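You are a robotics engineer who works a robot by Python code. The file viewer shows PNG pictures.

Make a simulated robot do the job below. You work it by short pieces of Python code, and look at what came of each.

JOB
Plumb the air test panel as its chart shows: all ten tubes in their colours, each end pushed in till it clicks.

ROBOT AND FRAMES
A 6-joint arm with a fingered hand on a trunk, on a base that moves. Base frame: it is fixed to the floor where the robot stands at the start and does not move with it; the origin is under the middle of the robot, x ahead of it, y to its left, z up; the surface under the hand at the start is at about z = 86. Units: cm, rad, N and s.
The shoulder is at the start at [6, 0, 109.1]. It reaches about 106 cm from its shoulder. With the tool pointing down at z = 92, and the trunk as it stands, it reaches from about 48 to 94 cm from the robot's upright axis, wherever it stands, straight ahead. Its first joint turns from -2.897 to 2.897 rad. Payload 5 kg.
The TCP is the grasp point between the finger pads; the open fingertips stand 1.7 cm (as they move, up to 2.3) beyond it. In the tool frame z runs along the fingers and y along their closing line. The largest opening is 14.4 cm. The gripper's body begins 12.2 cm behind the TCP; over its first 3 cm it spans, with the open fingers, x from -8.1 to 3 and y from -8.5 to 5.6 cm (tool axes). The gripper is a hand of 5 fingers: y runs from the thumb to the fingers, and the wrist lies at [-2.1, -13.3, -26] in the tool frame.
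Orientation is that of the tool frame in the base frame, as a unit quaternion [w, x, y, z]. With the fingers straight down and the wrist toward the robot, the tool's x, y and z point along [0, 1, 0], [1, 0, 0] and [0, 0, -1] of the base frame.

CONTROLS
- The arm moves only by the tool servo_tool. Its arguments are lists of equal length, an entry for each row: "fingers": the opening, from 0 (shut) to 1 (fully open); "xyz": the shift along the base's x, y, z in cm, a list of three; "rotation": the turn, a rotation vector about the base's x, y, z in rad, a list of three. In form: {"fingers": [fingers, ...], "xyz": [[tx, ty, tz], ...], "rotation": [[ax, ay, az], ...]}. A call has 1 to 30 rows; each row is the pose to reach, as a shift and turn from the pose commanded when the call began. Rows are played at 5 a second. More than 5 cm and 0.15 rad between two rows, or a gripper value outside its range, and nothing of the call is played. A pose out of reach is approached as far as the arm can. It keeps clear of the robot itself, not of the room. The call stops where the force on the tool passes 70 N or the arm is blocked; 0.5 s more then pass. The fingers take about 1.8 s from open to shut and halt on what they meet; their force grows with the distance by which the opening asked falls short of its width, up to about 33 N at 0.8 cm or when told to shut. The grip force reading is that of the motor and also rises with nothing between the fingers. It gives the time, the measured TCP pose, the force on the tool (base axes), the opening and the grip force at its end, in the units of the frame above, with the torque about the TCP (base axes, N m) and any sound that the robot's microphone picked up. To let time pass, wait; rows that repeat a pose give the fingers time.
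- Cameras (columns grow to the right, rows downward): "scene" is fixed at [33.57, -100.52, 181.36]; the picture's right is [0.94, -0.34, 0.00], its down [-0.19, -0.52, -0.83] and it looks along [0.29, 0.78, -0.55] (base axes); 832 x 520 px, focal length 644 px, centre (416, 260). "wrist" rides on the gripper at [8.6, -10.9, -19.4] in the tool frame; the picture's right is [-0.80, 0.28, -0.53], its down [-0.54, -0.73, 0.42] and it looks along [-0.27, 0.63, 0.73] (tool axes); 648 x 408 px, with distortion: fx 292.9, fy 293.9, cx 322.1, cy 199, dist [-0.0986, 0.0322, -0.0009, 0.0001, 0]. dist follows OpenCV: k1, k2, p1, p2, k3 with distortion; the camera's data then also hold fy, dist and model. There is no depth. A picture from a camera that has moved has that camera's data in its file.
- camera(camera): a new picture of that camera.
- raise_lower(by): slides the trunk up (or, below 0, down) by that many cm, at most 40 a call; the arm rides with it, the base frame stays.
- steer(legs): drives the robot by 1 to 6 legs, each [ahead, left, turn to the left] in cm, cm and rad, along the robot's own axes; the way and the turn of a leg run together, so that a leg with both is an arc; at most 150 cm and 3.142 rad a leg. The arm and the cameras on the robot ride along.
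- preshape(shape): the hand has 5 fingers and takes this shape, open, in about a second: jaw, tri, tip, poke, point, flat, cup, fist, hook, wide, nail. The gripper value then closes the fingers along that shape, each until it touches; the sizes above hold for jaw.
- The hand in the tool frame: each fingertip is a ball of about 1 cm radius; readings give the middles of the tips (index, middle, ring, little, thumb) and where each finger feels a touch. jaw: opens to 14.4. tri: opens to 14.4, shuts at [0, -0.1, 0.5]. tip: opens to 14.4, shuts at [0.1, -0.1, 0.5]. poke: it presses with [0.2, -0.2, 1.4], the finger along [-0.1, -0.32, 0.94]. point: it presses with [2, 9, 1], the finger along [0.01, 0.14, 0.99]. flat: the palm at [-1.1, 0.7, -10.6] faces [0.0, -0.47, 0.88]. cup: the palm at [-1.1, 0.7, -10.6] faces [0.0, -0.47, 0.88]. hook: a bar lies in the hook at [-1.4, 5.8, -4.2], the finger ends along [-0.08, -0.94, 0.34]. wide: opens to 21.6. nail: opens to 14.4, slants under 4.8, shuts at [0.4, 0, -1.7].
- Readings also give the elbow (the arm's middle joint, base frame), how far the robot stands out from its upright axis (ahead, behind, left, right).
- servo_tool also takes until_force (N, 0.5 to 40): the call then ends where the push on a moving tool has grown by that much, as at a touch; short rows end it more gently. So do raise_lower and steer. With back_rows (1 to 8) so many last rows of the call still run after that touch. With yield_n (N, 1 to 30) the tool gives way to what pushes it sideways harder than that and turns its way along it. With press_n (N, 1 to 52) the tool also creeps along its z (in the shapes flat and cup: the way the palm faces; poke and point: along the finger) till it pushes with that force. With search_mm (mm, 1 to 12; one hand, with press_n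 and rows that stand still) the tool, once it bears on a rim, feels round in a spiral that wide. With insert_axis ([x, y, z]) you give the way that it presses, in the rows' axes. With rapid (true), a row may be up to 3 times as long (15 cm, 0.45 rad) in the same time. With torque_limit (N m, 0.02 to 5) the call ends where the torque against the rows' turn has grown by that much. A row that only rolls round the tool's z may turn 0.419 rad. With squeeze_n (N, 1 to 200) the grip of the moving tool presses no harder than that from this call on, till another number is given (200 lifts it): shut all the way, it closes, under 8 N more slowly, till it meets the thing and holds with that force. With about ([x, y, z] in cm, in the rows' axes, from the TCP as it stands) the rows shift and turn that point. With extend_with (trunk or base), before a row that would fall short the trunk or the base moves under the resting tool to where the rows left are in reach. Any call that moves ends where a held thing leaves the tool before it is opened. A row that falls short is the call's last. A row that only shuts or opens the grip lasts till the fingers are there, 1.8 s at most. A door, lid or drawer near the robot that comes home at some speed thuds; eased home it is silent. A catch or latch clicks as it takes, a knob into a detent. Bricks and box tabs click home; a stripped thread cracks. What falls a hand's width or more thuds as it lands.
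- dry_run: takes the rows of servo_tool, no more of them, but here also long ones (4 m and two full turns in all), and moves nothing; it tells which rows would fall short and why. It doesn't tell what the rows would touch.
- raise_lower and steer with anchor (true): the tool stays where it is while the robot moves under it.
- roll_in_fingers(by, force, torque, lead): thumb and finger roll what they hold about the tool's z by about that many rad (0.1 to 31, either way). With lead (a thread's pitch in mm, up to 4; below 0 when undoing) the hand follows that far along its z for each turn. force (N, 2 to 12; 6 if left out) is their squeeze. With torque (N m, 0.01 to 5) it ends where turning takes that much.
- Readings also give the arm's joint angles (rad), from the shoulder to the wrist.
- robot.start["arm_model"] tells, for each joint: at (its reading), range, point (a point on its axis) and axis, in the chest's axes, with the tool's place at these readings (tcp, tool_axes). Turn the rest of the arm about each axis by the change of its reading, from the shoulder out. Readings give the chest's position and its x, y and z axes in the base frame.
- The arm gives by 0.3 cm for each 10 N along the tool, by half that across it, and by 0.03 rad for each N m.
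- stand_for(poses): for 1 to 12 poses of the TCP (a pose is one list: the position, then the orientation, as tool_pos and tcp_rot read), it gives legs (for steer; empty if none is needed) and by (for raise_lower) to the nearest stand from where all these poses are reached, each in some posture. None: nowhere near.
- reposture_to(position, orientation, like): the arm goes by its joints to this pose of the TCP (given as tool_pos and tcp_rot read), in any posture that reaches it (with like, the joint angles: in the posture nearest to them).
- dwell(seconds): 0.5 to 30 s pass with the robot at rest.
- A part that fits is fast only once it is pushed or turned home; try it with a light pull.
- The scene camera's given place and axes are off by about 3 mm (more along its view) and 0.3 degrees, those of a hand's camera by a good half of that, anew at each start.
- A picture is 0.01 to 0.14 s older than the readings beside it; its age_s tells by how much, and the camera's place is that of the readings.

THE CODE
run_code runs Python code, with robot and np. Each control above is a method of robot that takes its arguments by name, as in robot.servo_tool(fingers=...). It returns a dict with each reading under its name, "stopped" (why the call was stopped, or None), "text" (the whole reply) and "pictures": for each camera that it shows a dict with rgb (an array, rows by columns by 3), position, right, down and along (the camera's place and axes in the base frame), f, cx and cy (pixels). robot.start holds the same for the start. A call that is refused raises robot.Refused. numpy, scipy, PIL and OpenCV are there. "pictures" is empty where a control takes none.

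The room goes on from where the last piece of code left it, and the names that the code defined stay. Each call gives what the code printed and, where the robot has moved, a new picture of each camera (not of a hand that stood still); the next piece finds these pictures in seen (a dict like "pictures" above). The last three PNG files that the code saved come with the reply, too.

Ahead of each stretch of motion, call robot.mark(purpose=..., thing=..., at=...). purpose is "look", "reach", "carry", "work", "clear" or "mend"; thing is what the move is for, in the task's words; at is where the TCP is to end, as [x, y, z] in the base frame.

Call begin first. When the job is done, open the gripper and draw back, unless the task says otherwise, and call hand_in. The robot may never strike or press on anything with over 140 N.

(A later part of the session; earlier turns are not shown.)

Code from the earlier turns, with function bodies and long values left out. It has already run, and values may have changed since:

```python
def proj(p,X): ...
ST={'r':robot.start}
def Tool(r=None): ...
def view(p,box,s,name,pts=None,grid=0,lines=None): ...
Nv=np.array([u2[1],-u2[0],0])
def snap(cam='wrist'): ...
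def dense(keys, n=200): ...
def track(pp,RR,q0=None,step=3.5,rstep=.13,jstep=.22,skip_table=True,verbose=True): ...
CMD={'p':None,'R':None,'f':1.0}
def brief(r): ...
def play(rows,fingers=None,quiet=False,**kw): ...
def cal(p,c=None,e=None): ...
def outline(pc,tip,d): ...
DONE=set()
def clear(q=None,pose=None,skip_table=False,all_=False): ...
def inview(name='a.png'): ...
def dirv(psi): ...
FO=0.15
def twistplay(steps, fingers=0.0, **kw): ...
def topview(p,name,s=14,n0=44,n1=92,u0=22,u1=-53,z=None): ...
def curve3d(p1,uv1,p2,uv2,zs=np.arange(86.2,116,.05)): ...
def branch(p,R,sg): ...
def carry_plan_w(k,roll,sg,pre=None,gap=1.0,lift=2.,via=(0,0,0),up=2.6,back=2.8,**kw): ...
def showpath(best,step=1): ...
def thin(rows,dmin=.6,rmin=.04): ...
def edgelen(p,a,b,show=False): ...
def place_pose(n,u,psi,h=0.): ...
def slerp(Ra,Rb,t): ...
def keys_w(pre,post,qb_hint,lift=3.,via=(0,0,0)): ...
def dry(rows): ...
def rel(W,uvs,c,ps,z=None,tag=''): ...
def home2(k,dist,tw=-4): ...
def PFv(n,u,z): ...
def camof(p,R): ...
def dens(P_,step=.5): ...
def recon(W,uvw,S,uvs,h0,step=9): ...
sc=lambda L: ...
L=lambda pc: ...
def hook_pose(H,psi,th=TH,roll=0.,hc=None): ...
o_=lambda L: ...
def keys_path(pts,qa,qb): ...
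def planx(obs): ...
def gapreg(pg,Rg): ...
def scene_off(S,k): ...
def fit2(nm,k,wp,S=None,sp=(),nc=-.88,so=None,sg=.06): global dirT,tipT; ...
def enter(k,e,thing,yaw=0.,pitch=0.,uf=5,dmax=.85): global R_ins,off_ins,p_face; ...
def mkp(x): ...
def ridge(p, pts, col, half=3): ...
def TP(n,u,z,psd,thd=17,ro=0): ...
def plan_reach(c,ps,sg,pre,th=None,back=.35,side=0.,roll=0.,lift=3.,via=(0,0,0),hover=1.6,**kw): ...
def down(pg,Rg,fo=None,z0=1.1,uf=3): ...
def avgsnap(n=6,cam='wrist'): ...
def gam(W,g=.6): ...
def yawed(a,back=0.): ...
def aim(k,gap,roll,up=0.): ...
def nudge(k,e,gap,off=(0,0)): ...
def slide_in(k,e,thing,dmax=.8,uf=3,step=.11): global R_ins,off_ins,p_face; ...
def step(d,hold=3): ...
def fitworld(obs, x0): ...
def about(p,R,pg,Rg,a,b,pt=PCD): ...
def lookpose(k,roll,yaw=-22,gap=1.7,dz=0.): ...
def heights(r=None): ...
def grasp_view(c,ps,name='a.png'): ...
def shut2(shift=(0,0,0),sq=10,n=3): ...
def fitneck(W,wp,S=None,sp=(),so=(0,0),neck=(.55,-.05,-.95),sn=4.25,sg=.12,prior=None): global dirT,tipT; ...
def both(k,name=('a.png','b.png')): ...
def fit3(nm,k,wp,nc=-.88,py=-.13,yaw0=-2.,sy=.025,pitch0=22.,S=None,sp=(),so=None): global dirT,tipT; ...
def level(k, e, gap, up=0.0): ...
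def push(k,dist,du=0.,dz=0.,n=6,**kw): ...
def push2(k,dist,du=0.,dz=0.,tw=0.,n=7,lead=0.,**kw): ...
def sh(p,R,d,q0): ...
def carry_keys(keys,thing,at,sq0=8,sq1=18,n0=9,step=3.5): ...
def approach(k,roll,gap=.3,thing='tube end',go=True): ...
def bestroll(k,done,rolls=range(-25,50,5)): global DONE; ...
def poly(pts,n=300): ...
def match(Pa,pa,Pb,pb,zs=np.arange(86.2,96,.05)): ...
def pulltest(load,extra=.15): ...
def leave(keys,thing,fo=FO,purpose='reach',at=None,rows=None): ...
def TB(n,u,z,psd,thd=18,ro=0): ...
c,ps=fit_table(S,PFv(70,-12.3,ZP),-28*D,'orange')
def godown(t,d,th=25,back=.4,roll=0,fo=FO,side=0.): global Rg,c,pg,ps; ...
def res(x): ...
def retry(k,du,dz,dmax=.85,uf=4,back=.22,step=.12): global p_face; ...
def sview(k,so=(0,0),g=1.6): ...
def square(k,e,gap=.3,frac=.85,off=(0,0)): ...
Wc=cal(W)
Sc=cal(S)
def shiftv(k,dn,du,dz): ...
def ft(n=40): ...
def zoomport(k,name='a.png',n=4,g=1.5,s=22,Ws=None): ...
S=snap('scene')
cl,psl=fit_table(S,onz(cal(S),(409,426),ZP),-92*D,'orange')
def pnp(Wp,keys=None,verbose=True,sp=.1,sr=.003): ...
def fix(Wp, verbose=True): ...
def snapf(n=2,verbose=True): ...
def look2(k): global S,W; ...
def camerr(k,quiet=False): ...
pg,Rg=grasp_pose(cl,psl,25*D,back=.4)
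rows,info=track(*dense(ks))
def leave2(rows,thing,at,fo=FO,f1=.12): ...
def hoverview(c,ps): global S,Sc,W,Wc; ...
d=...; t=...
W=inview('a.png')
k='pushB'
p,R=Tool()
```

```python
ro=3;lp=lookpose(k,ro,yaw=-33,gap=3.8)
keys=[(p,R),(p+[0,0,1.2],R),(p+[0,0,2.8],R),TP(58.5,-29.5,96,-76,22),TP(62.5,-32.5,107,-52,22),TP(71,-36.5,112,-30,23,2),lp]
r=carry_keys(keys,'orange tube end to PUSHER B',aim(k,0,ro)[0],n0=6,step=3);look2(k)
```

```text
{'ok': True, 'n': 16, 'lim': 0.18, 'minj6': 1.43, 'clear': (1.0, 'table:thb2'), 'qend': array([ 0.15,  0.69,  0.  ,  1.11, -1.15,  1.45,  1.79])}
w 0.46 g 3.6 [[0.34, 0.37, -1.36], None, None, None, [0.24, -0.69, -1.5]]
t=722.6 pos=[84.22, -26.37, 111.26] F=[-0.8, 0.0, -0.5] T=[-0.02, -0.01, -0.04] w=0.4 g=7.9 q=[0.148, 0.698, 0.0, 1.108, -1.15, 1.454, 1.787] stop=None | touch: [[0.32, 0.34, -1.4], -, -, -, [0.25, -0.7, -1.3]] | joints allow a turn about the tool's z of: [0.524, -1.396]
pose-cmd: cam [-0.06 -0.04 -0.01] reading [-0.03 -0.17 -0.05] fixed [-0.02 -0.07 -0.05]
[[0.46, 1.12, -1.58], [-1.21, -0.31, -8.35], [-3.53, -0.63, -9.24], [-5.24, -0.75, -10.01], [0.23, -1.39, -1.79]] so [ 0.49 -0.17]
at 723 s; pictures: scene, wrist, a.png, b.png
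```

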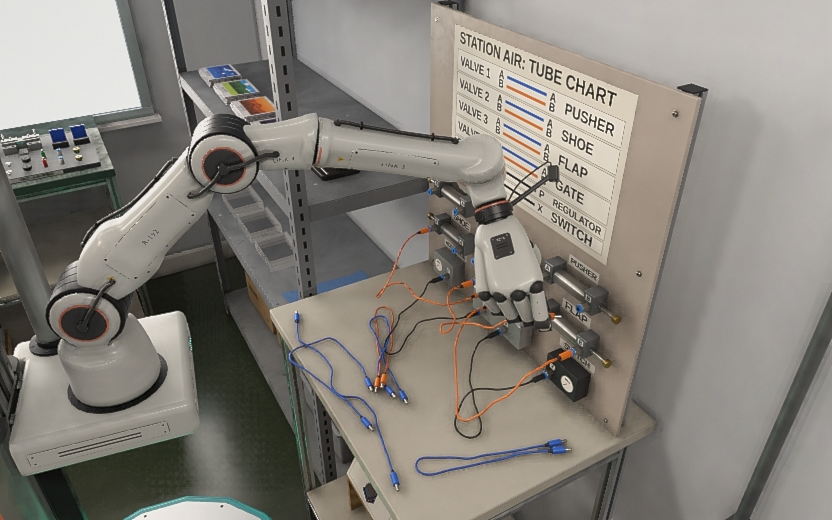

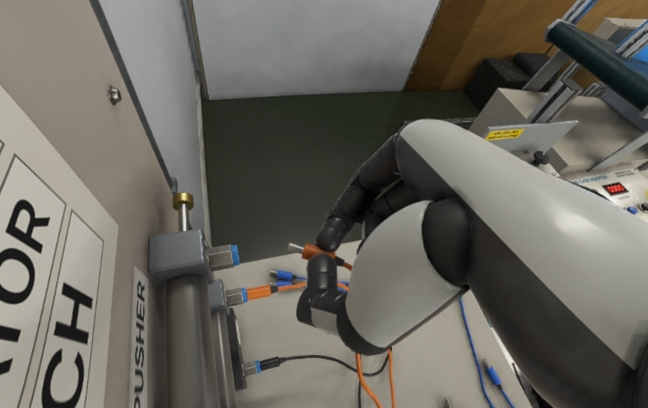

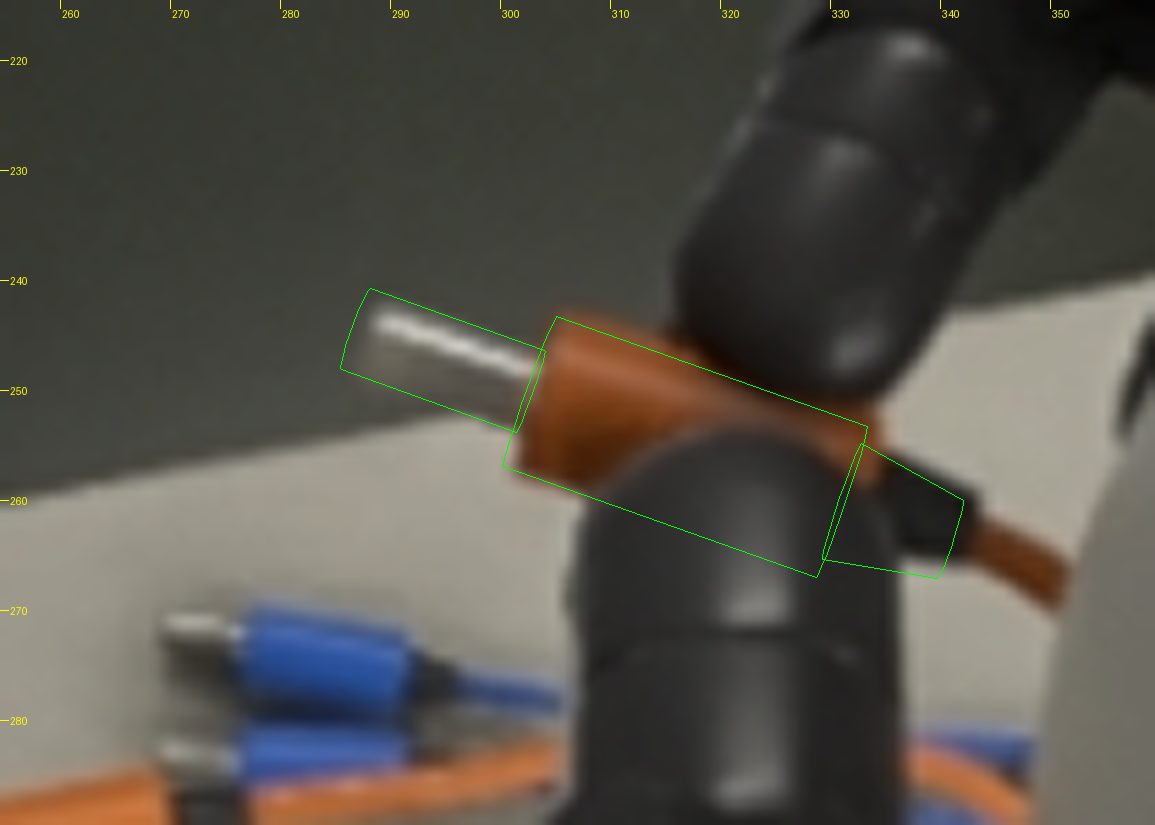

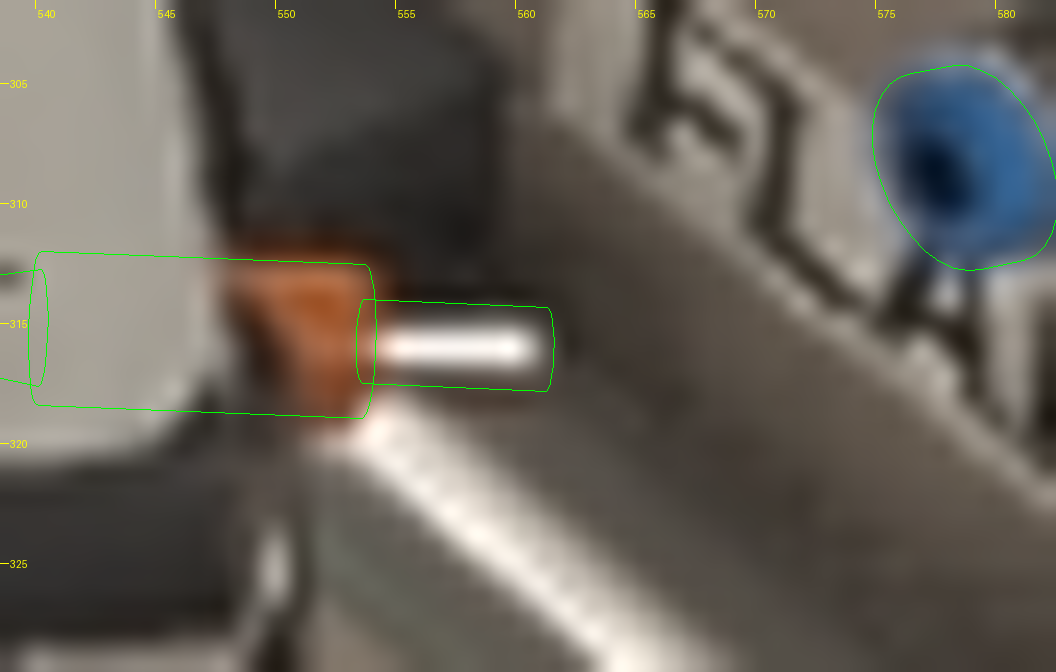

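```python
fit3('a',k,[(0,(287.5,244.8)),(1.3,(303.2,250.2)),(4.4,(342.8,262.8))],sy=.08,S=S,sp=[(0,(561.3,316.1)),(1.3,(554,315.8))],py=-.14,nc=-1.1,pitch0=24,yaw0=-2,so=(.3,-.1))
e,W=approach(k,5);zoomport(k,'c.png',n=2);print(ST['r']['fingertips'])
```

```text
tip [ 2.86 -0.17  0.06] pitch,yaw [25.8  -0.68] pinch [ 0.39 -0.14 -1.14] res [ 0.2  0.3  0.9 -0.1 -1.9 -0.4 -0.2  0.1 -1.2 -0.4  0.3  0.1 -0.6  0.1  0.3]
model px tip [287.6  244.92] front [303.54 250.15] end [342.06 262.63]
tip rel port (n,u,z) [-3.87 -0.05 -0.1 ] dir yaw,pitch [-32.49  -1.98]
at full depth [ 0.27  0.65  0.    1.18 -0.76  0.9   1.36] [(2.4, 'parts:idx'), (3.1, 'pushB:idx2'), (5.1, 'pushA:thb2'), (5.5, 'panel:cam')]
{'ok': True, 'n': 8, 'lim': 1.08, 'minj6': 0.84, 'clear': (4.4, 'parts:idx'), 'qend': array([ 0.28,  0.59,  0.  ,  1.27, -0.76,  0.86,  1.39])}
t=724.7 pos=[87.74, -26.99, 111.15] F=[-0.1, 0.3, -1.0] T=[0.0, 0.01, -0.02] w=0.26 g=8.4 q=[0.281, 0.592, 0.0, 1.279, -0.757, 0.846, 1.395] stop=None | touch: [[0.35, 0.44, -1.25], -, -, -, [0.31, -0.68, -1.14]] | joints allow a turn about the tool's z of: [0.698, -0.524]
pose-cmd: cam [-0.08 -0.   -0.04] reading [ 0.12  0.05 -0.12] fixed [-0.04 -0.01 -0.08]
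tip rel port [-0.35 -0.02 -0.07] yaw,pitch [-0.2  0.2]
px/cm 12.9 image-down per cm u,z [12.3, -5.3]
[[0.52, 1.07, -1.49], [-1.21, -0.31, -8.35], [-3.53, -0.63, -9.24], [-5.24, -0.75, -10.01], [0.42, -1.46, -1.89]]
at 725 s; pictures: scene, wrist, b.png, a.png, c.png
```

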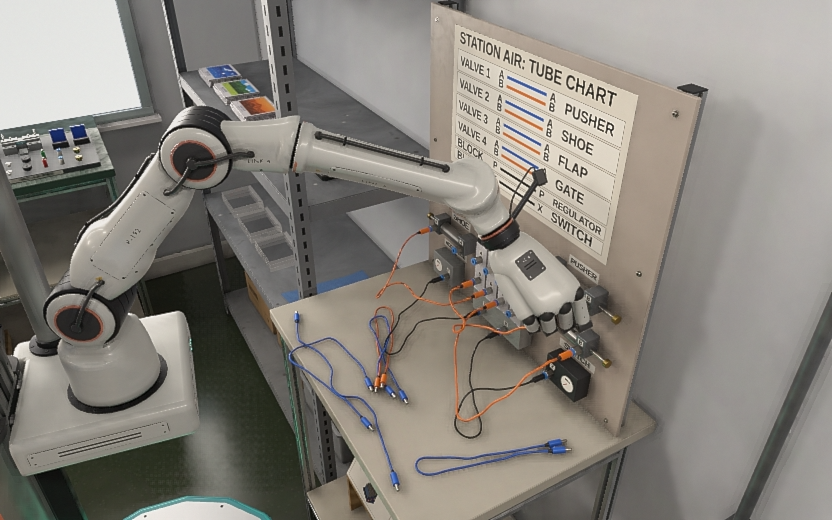

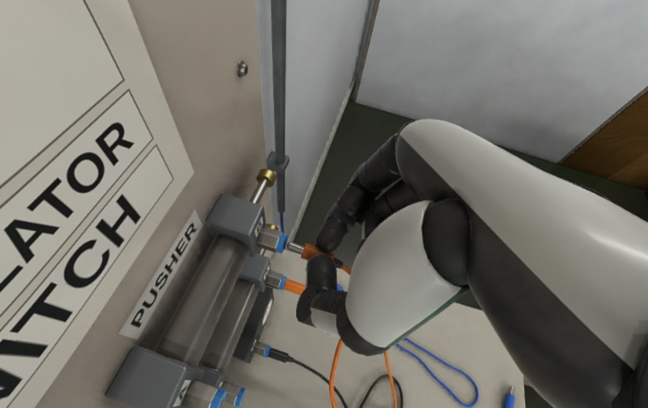

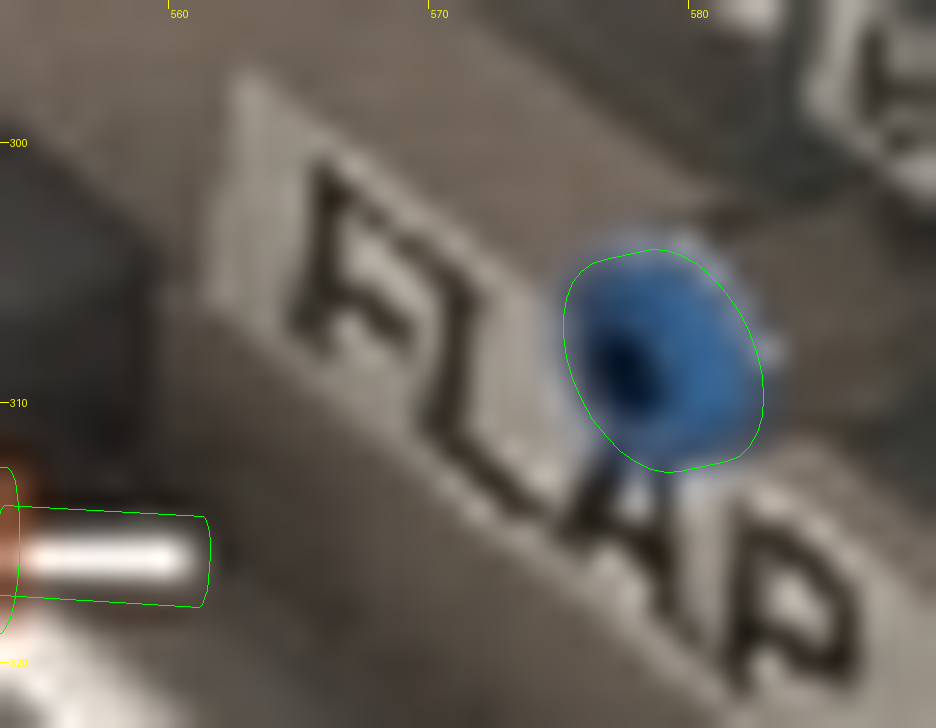

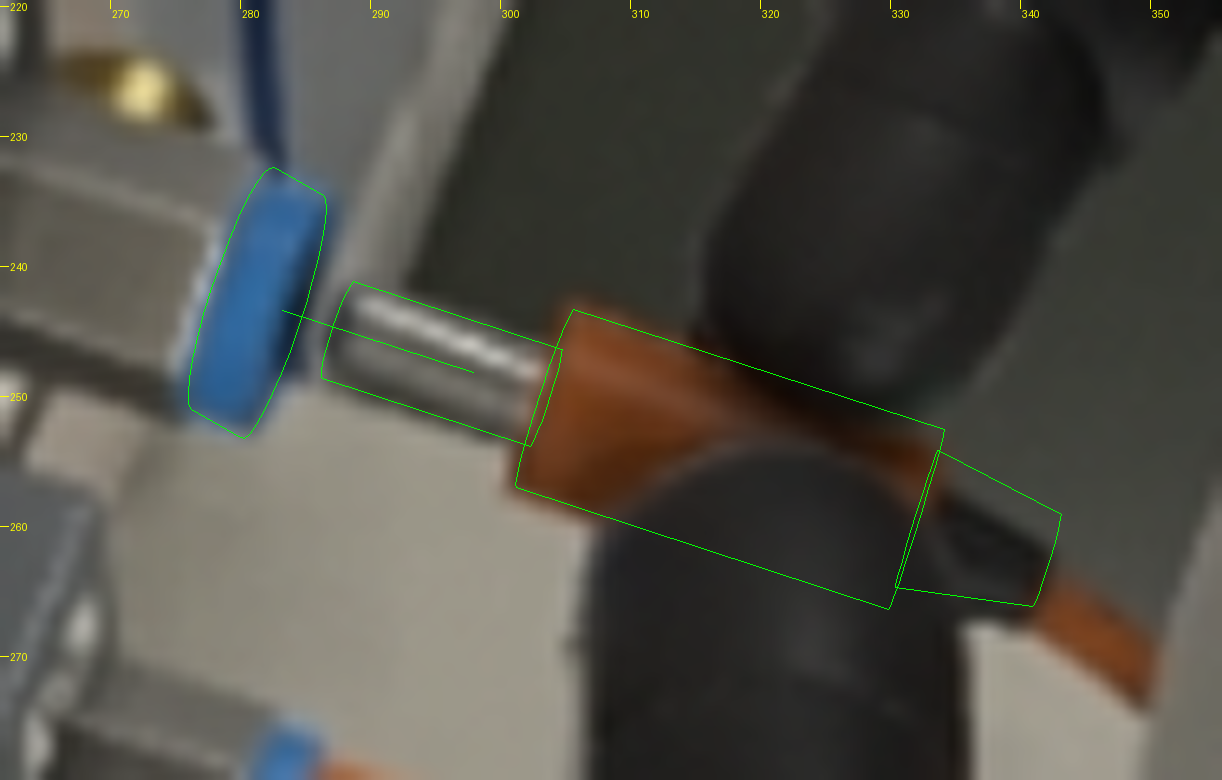

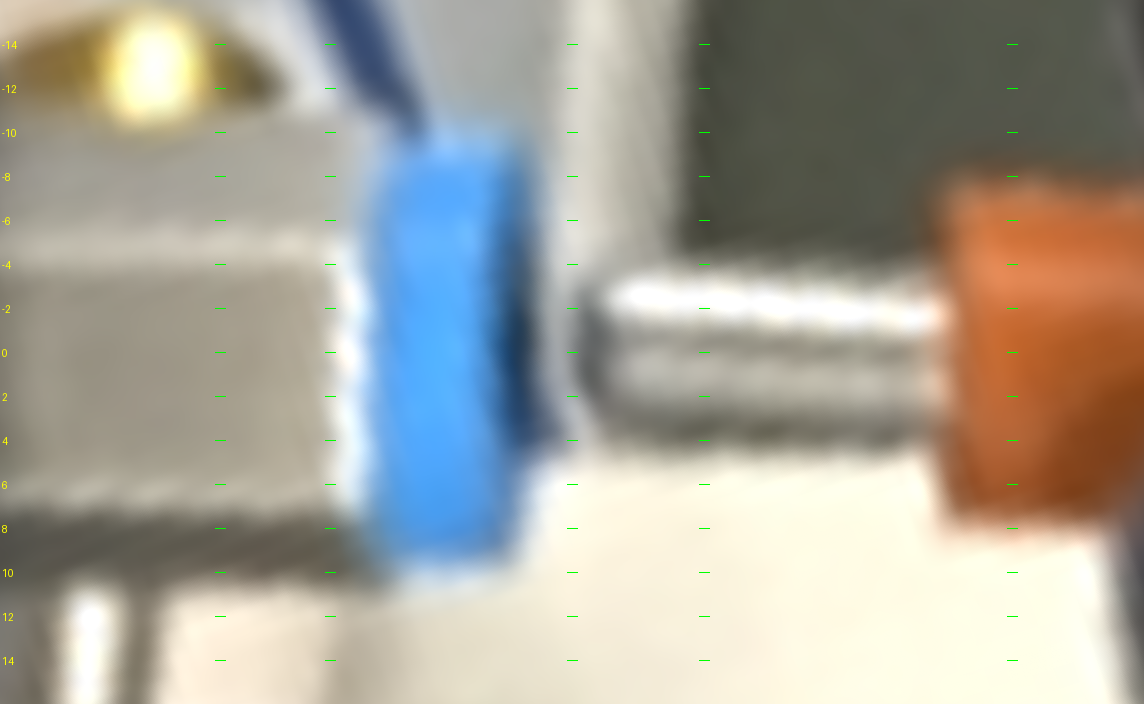

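```python
r,dep=slide_in(k,np.array([-.32,-.04,-.10]),'orange tube end into PUSHER B',dmax=.85,uf=4,step=.13)
e3,W=camerr(k);print(r['fingertips'])
```

```text
depth [ 0.14 -0.07 -0.09] F [-2.5 -1.6 -1.2] w 0.26 g 17.1 stop stopped in row 7:  of 9 heard None [[0.73, 0.4, -0.92], None, None, None, [0.54, -0.72, -0.97]]
pose-cmd: cam [ 0.02 -0.1   0.06] reading [0. 0. 0.] fixed [-0.04 -0.1   0.02]
tip rel port [ 0.23 -0.09 -0.07] yaw,pitch [-0.4  0.3]
[[0.68, 1.11, -1.5], [-1.21, -0.31, -8.35], [-3.53, -0.63, -9.24], [-5.24, -0.75, -10.01], [0.42, -1.46, -1.89]]
at 727 s; pictures: scene, wrist, a.png
```

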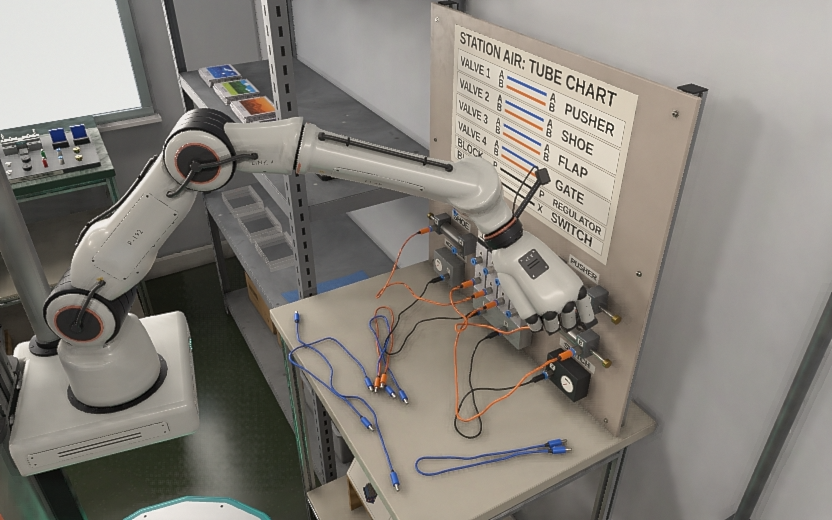

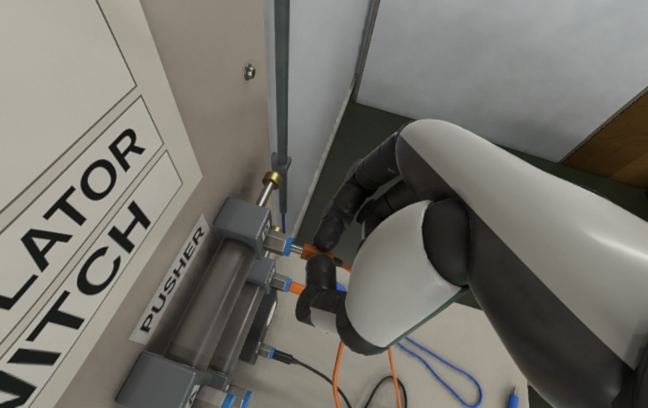

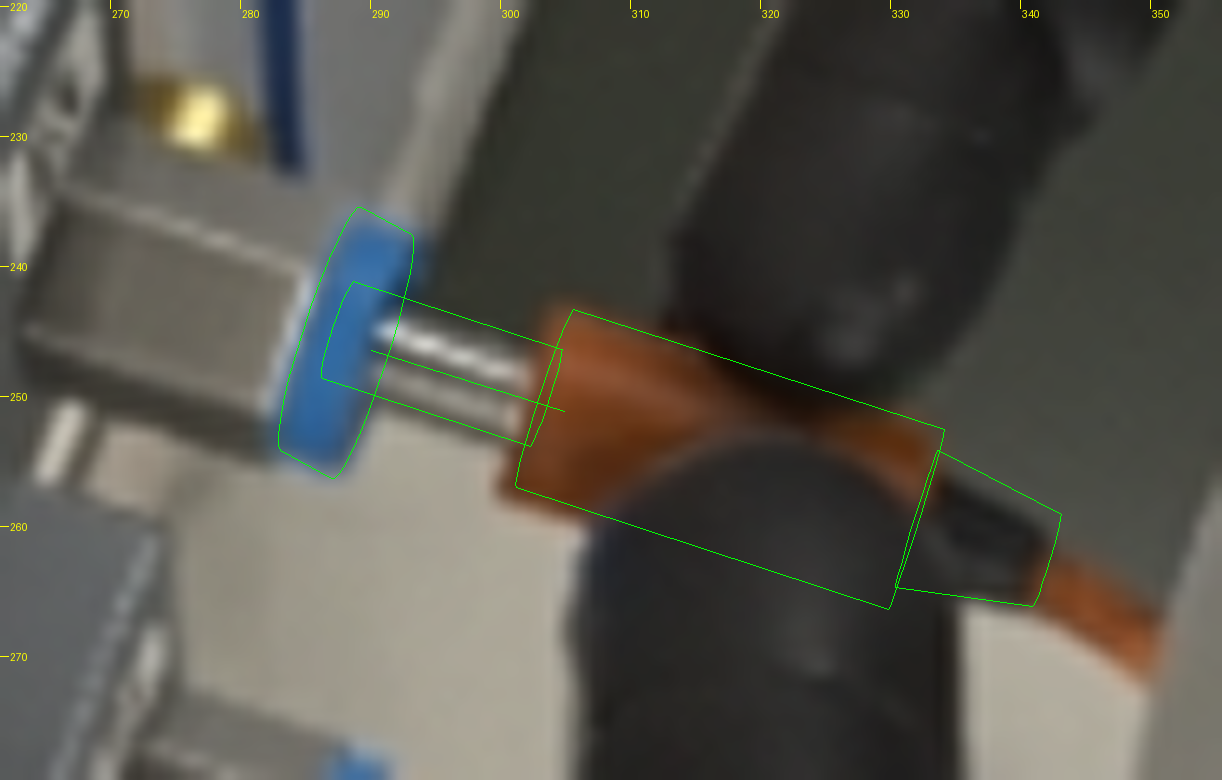

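```python
r,F=push(k,.95,du=-.03,dz=-.02);e3,W=camerr(k);print(r['fingertips'])
```

```text
t=728.2 pos=[88.77, -26.9, 111.33] F=[-15.0, -1.6, 1.5] T=[-0.02, -0.15, 0.01] w=0.29 g=17.9 q=[0.274, 0.632, 0.0, 1.216, -0.757, 0.876, 1.381] stop=None | touch: [[0.63, 0.4, -0.89], -, -, -, [0.44, -0.76, -0.97]] | joints allow a turn about the tool's z of: [0.698, -0.524]
hand depth [ 0.71 -0.12  0.08] F [-15.1   0.9   1.5] HEARD None
pose-cmd: cam [ 0.02 -0.13  0.02] reading [0. 0. 0.] fixed [-0.08 -0.07  0.  ]
tip rel port [ 0.77 -0.12  0.08] yaw,pitch [-0.4  0.2]
[[0.68, 1.03, -1.6], [-1.21, -0.31, -8.35], [-3.53, -0.63, -9.24], [-5.24, -0.75, -10.01], [0.09, -1.43, -1.8]]
at 728 s; pictures: scene, wrist, a.png
```

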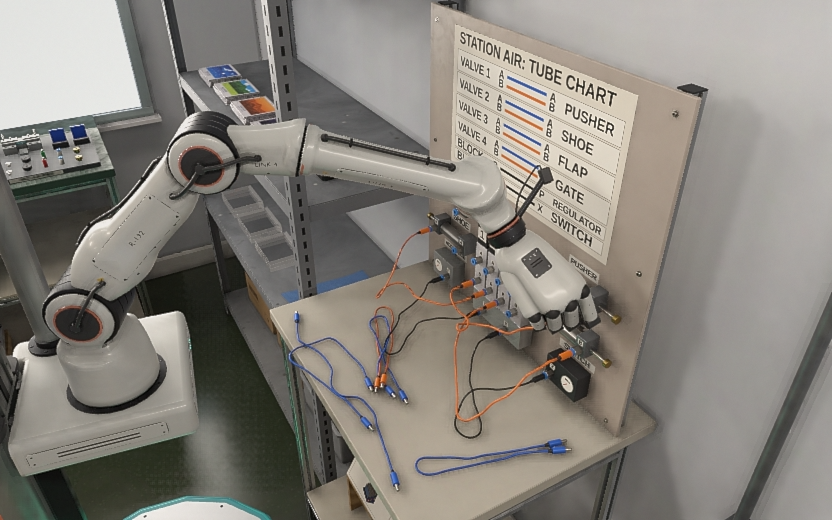

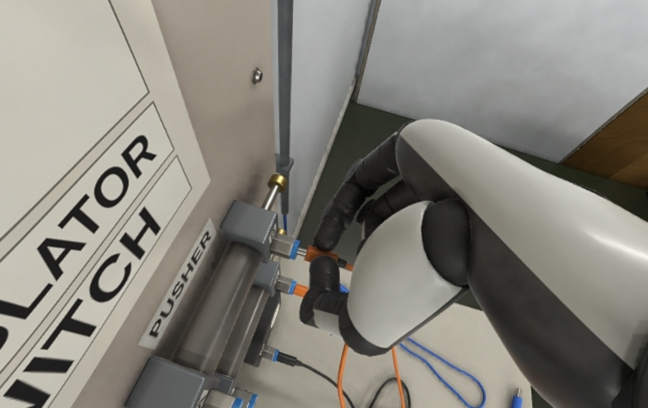

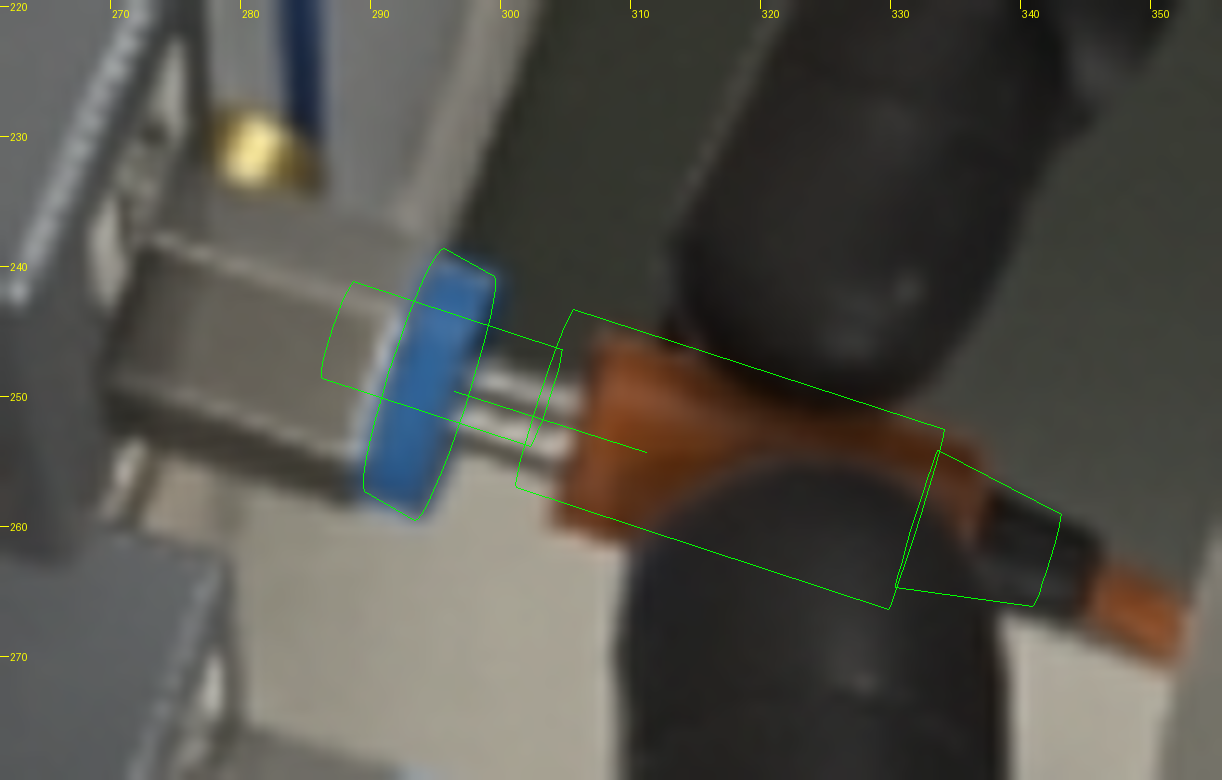

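```python
r,F=push2(k,1.25,du=.05,dz=.06,tw=-3,lead=.33,squeeze_n=200);e3,W=camerr(k);print(r['fingertips'])
```

```text
t=729.8 pos=[89.6, -26.76, 111.39] F=[-20.7, 0.6, 1.7] T=[-0.01, -0.23, 0.04] w=0.25 g=33.0 q=[0.253, 0.674, 0.0, 1.145, -0.806, 0.955, 1.415] stop=None | touch: [[0.19, 0.38, -0.98], -, -, -, [0.28, -0.71, -1.03]] | joints allow a turn about the tool's z of: [0.524, -0.698] | heard: snap
hand depth [ 1.55 -0.12  0.14] F [-20.3   4.    1.7] HEARD snap
pose-cmd: cam [0.11 0.02 0.1 ] reading [0. 0. 0.] fixed [0.05 0.04 0.04]
tip rel port [ 1.75 -0.13  0.16] yaw,pitch [-3.1 -0. ]
[[0.55, 1.14, -1.61], [-1.2, -0.29, -8.32], [-3.53, -0.63, -9.24], [-5.33, -0.86, -9.96], [0.09, -1.43, -1.8]]
at 730 s; pictures: scene, wrist, a.png
```

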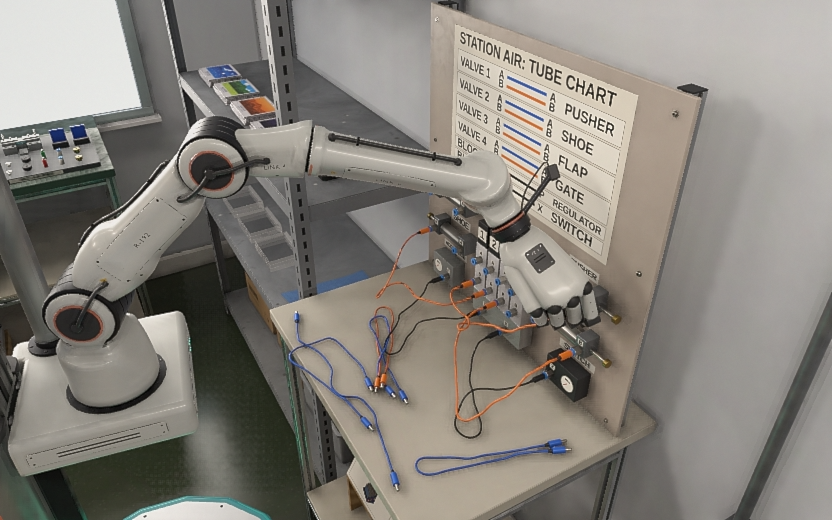

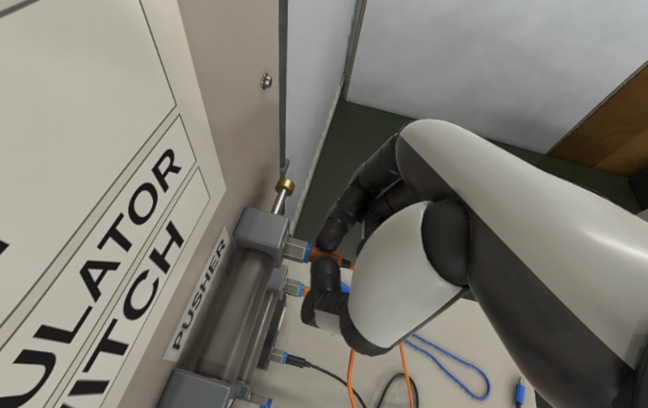

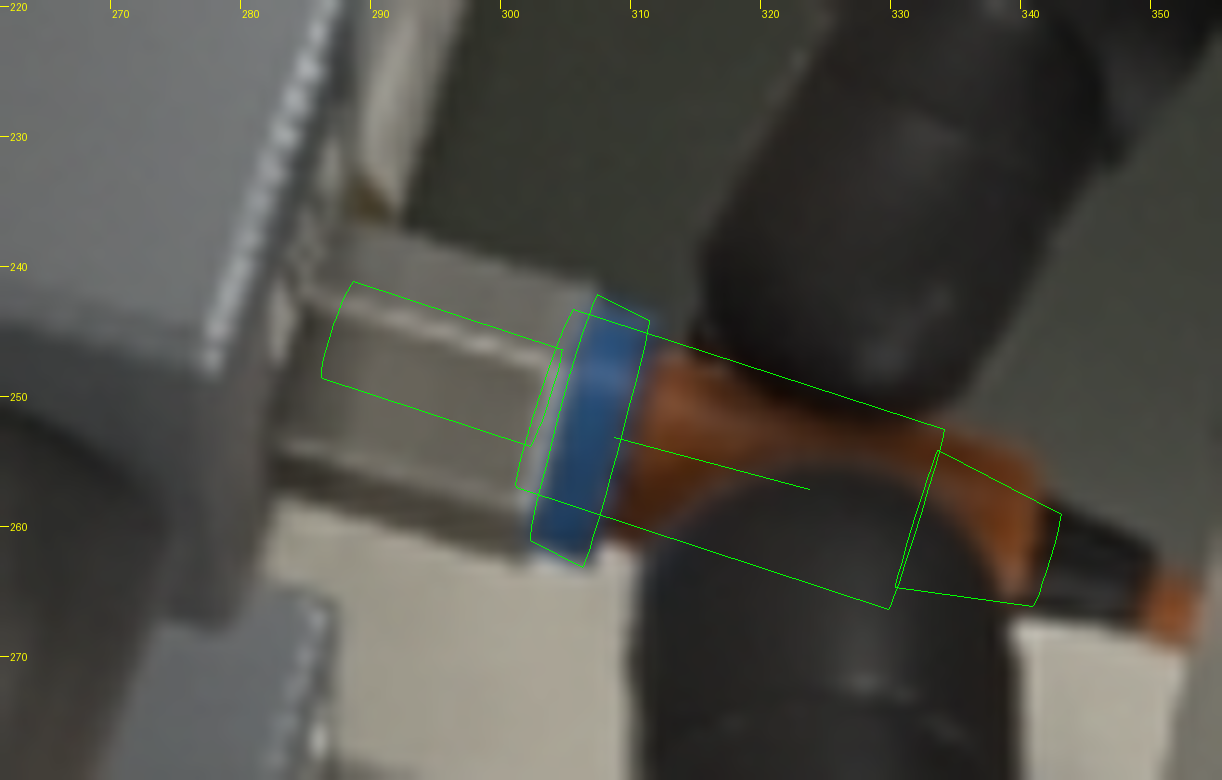

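```python
DONE.add(k);F=pulltest(20.3,extra=.2)
Ss=[snap('scene') for i in range(4)];S=dict(Ss[0]);S['rgb']=np.mean([w['rgb'] for w in Ss],0).round().astype(np.uint8)
topview(S,'b.png',s=28,n0=50,n1=80,u0=12,u1=-28);view(S,(355,295,425,410),11,'a.png',None,10)
```

```text
t=730.8 pos=[89.56, -26.63, 111.44] F=[5.9, 2.2, 2.2] T=[0.0, 0.1, 0.01] w=0.24 g=32.5 q=[0.255, 0.654, 0.0, 1.175, -0.806, 0.937, 1.421] stop=None | touch: [[0.3, 0.39, -0.95], -, -, -, [0.26, -0.65, -1.02]] | joints allow a turn about the tool's z of: [0.524, -0.698]
pull F [6.2 1.2 2.2] None
at 731 s; pictures: scene, wrist, b.png, a.png
```

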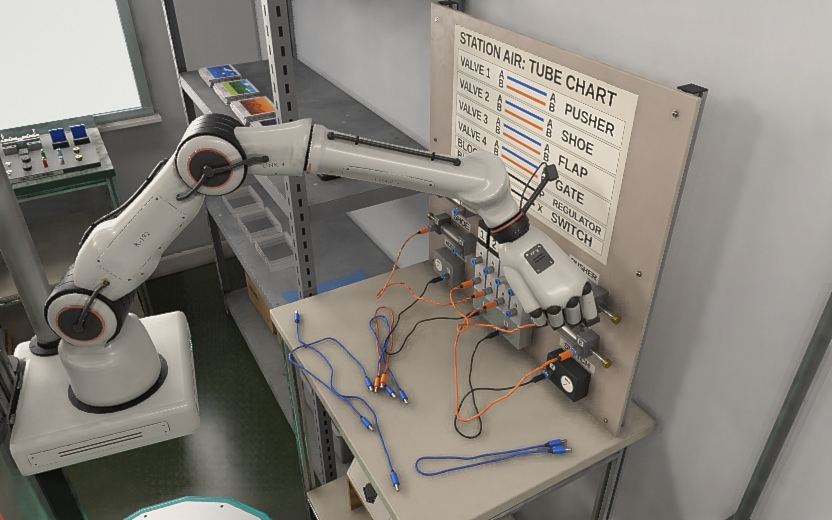

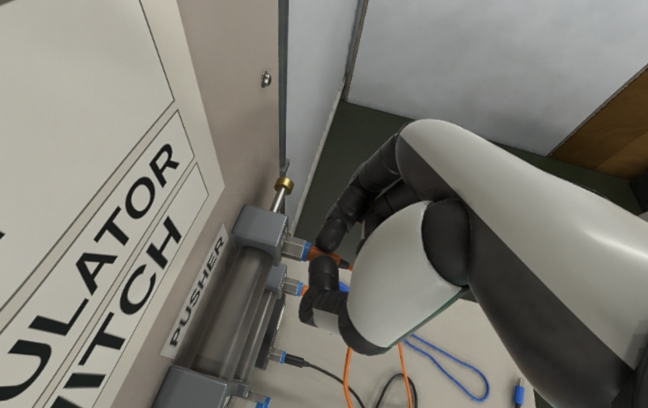

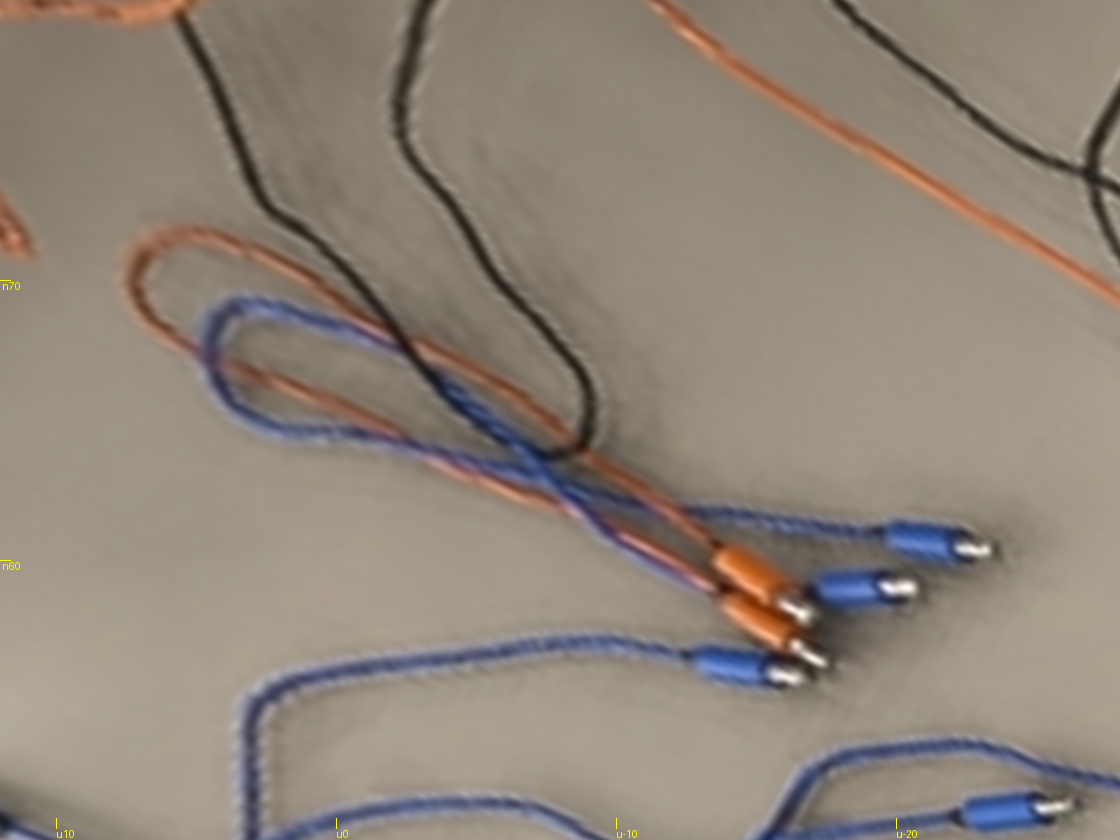

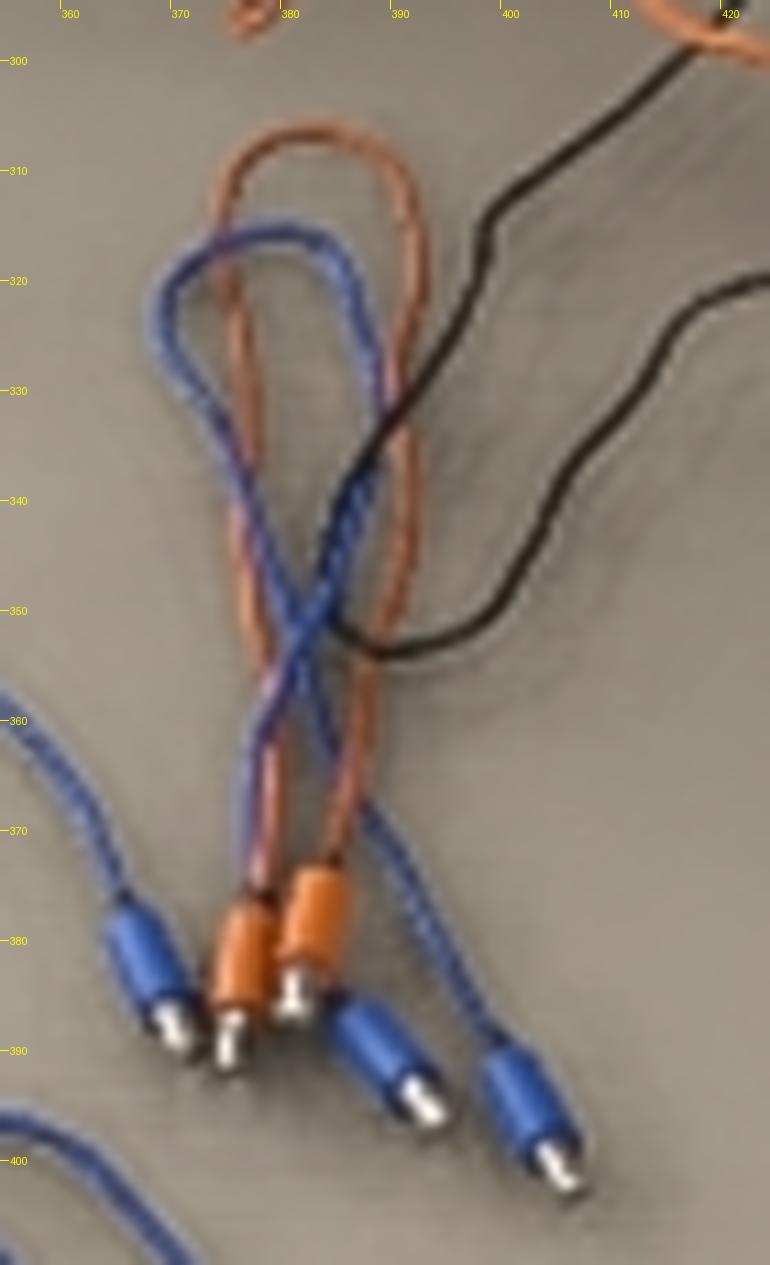

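```python
for hp in [(67.5,4.5,87.6,-10,15,0),(67.5,4.5,87.6,-10,15,6),(67.5,4.5,87.6,10,15,0),(69,3.9,87.2,-40,15,0),(63,3.5,93,-5,18,5)]:
    p_,R_=TB(*hp);q=branch(p_,R_,1);print(hp,q.round(2),clear(q,skip_table=True,all_=True)[:3])
p,R=Tool();keys=[TP(72,-37,117,4,22,4),TB(60,-22,112,0,20,4),TB(58,-4,101,-3,18,5),TB(60.5,2.5,94.5,-5,18,5)]
ks=[(p,R),(p-1.3*R[:,2]-.4*Nv,R),(p-2.8*R[:,2]-2.5*Nv,R)]+keys
rows,info=track(*dense(ks))
```

```text
(67.5, 4.5, 87.6, -10, 15, 0) [-0.57  0.75  0.    1.69 -1.08  1.34  2.47] [(-2.2, 'board:wrist'), (-1.3, 'post:wrist'), (1.6, 'table:thb2')]
(67.5, 4.5, 87.6, -10, 15, 6) [-0.53  0.69  0.    1.76 -1.    1.2   2.51] [(0.2, 'post:wrist'), (0.4, 'board:wrist'), (2.0, 'table:idx2')]
(67.5, 4.5, 87.6, 10, 15, 0) [-0.57  0.64  0.    1.89 -1.22  1.07  2.47] [(-0.5, 'post:wrist'), (-0.2, 'board:wrist'), (1.6, 'table:thb2')]
(69, 3.9, 87.2, -40, 15, 0) [-0.5   0.95  0.    1.31 -0.97  1.74  2.5 ] [(-1.7, 'board:wrist'), (1.2, 'table:thb2'), (3.1, 'shoeB:cam')]
(63, 3.5, 93, -5, 18, 5) [-0.57  0.47  0.    1.99 -1.07  1.17  2.55] [(0.3, 'post:wrist'), (4.1, 'board:wrist'), (7.4, 'table:thb2')]
{'ok': True, 'n': 21, 'lim': 0.33, 'minj6': 0.91, 'clear': (1.3, 'pushB:idx'), 'qend': array([-0.57,  0.38,  0.  ,  2.08, -1.07,  1.16,  2.56])}
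at 731 s; pictures: none, as the robot has not moved
```

```python
keys=[TP(72,-37,117,8,22,4),TB(60,-22,112,15,19,2),TB(58,-6,101,25,16,0),TB(60.5,1.5,94,30,14,0)]
ks=[(p,R),(p-1.3*R[:,2]-.4*Nv,R),(p-2.8*R[:,2]-2.5*Nv,R)]+keys
rows,info=track(*dense(ks));assert info['ok'] and info['lim']>0 and info['clear'][0]>1
r=leave2(rows,'blue tube lying on the orange one',TB(66,4,87.3,35,14)[0],fo=.10,f1=.14)
W=snapf();Ss=[snap('scene') for i in range(2)];S=Ss[0];view(W,(130,100,400,330),4,'a.png',None,20);view(S,(400,240,600,400),5,'b.png',None,20)
```

```text
{'ok': True, 'n': 21, 'lim': 0.16, 'minj6': 0.83, 'clear': (1.3, 'pushB:idx'), 'qend': array([-0.51,  0.26,  0.  ,  2.3 , -1.38,  0.83,  2.4 ])}
t=738.7 pos=[59.1, 11.27, 92.24] F=[0.2, -0.2, -0.3] T=[0.0, -0.04, 0.04] w=1.52 g=0.0 q=[-0.511, 0.258, 0.0, 2.309, -1.386, 0.824, 2.414] stop=None | joints allow a turn about the tool's z of: [2.618, -0.873]
pose-cmd: cam [-0.09  0.08 -0.09] reading [-0.28  0.04  0.01] fixed [-0.18  0.06 -0.05]
at 739 s; pictures: scene, wrist, a.png, b.png
```

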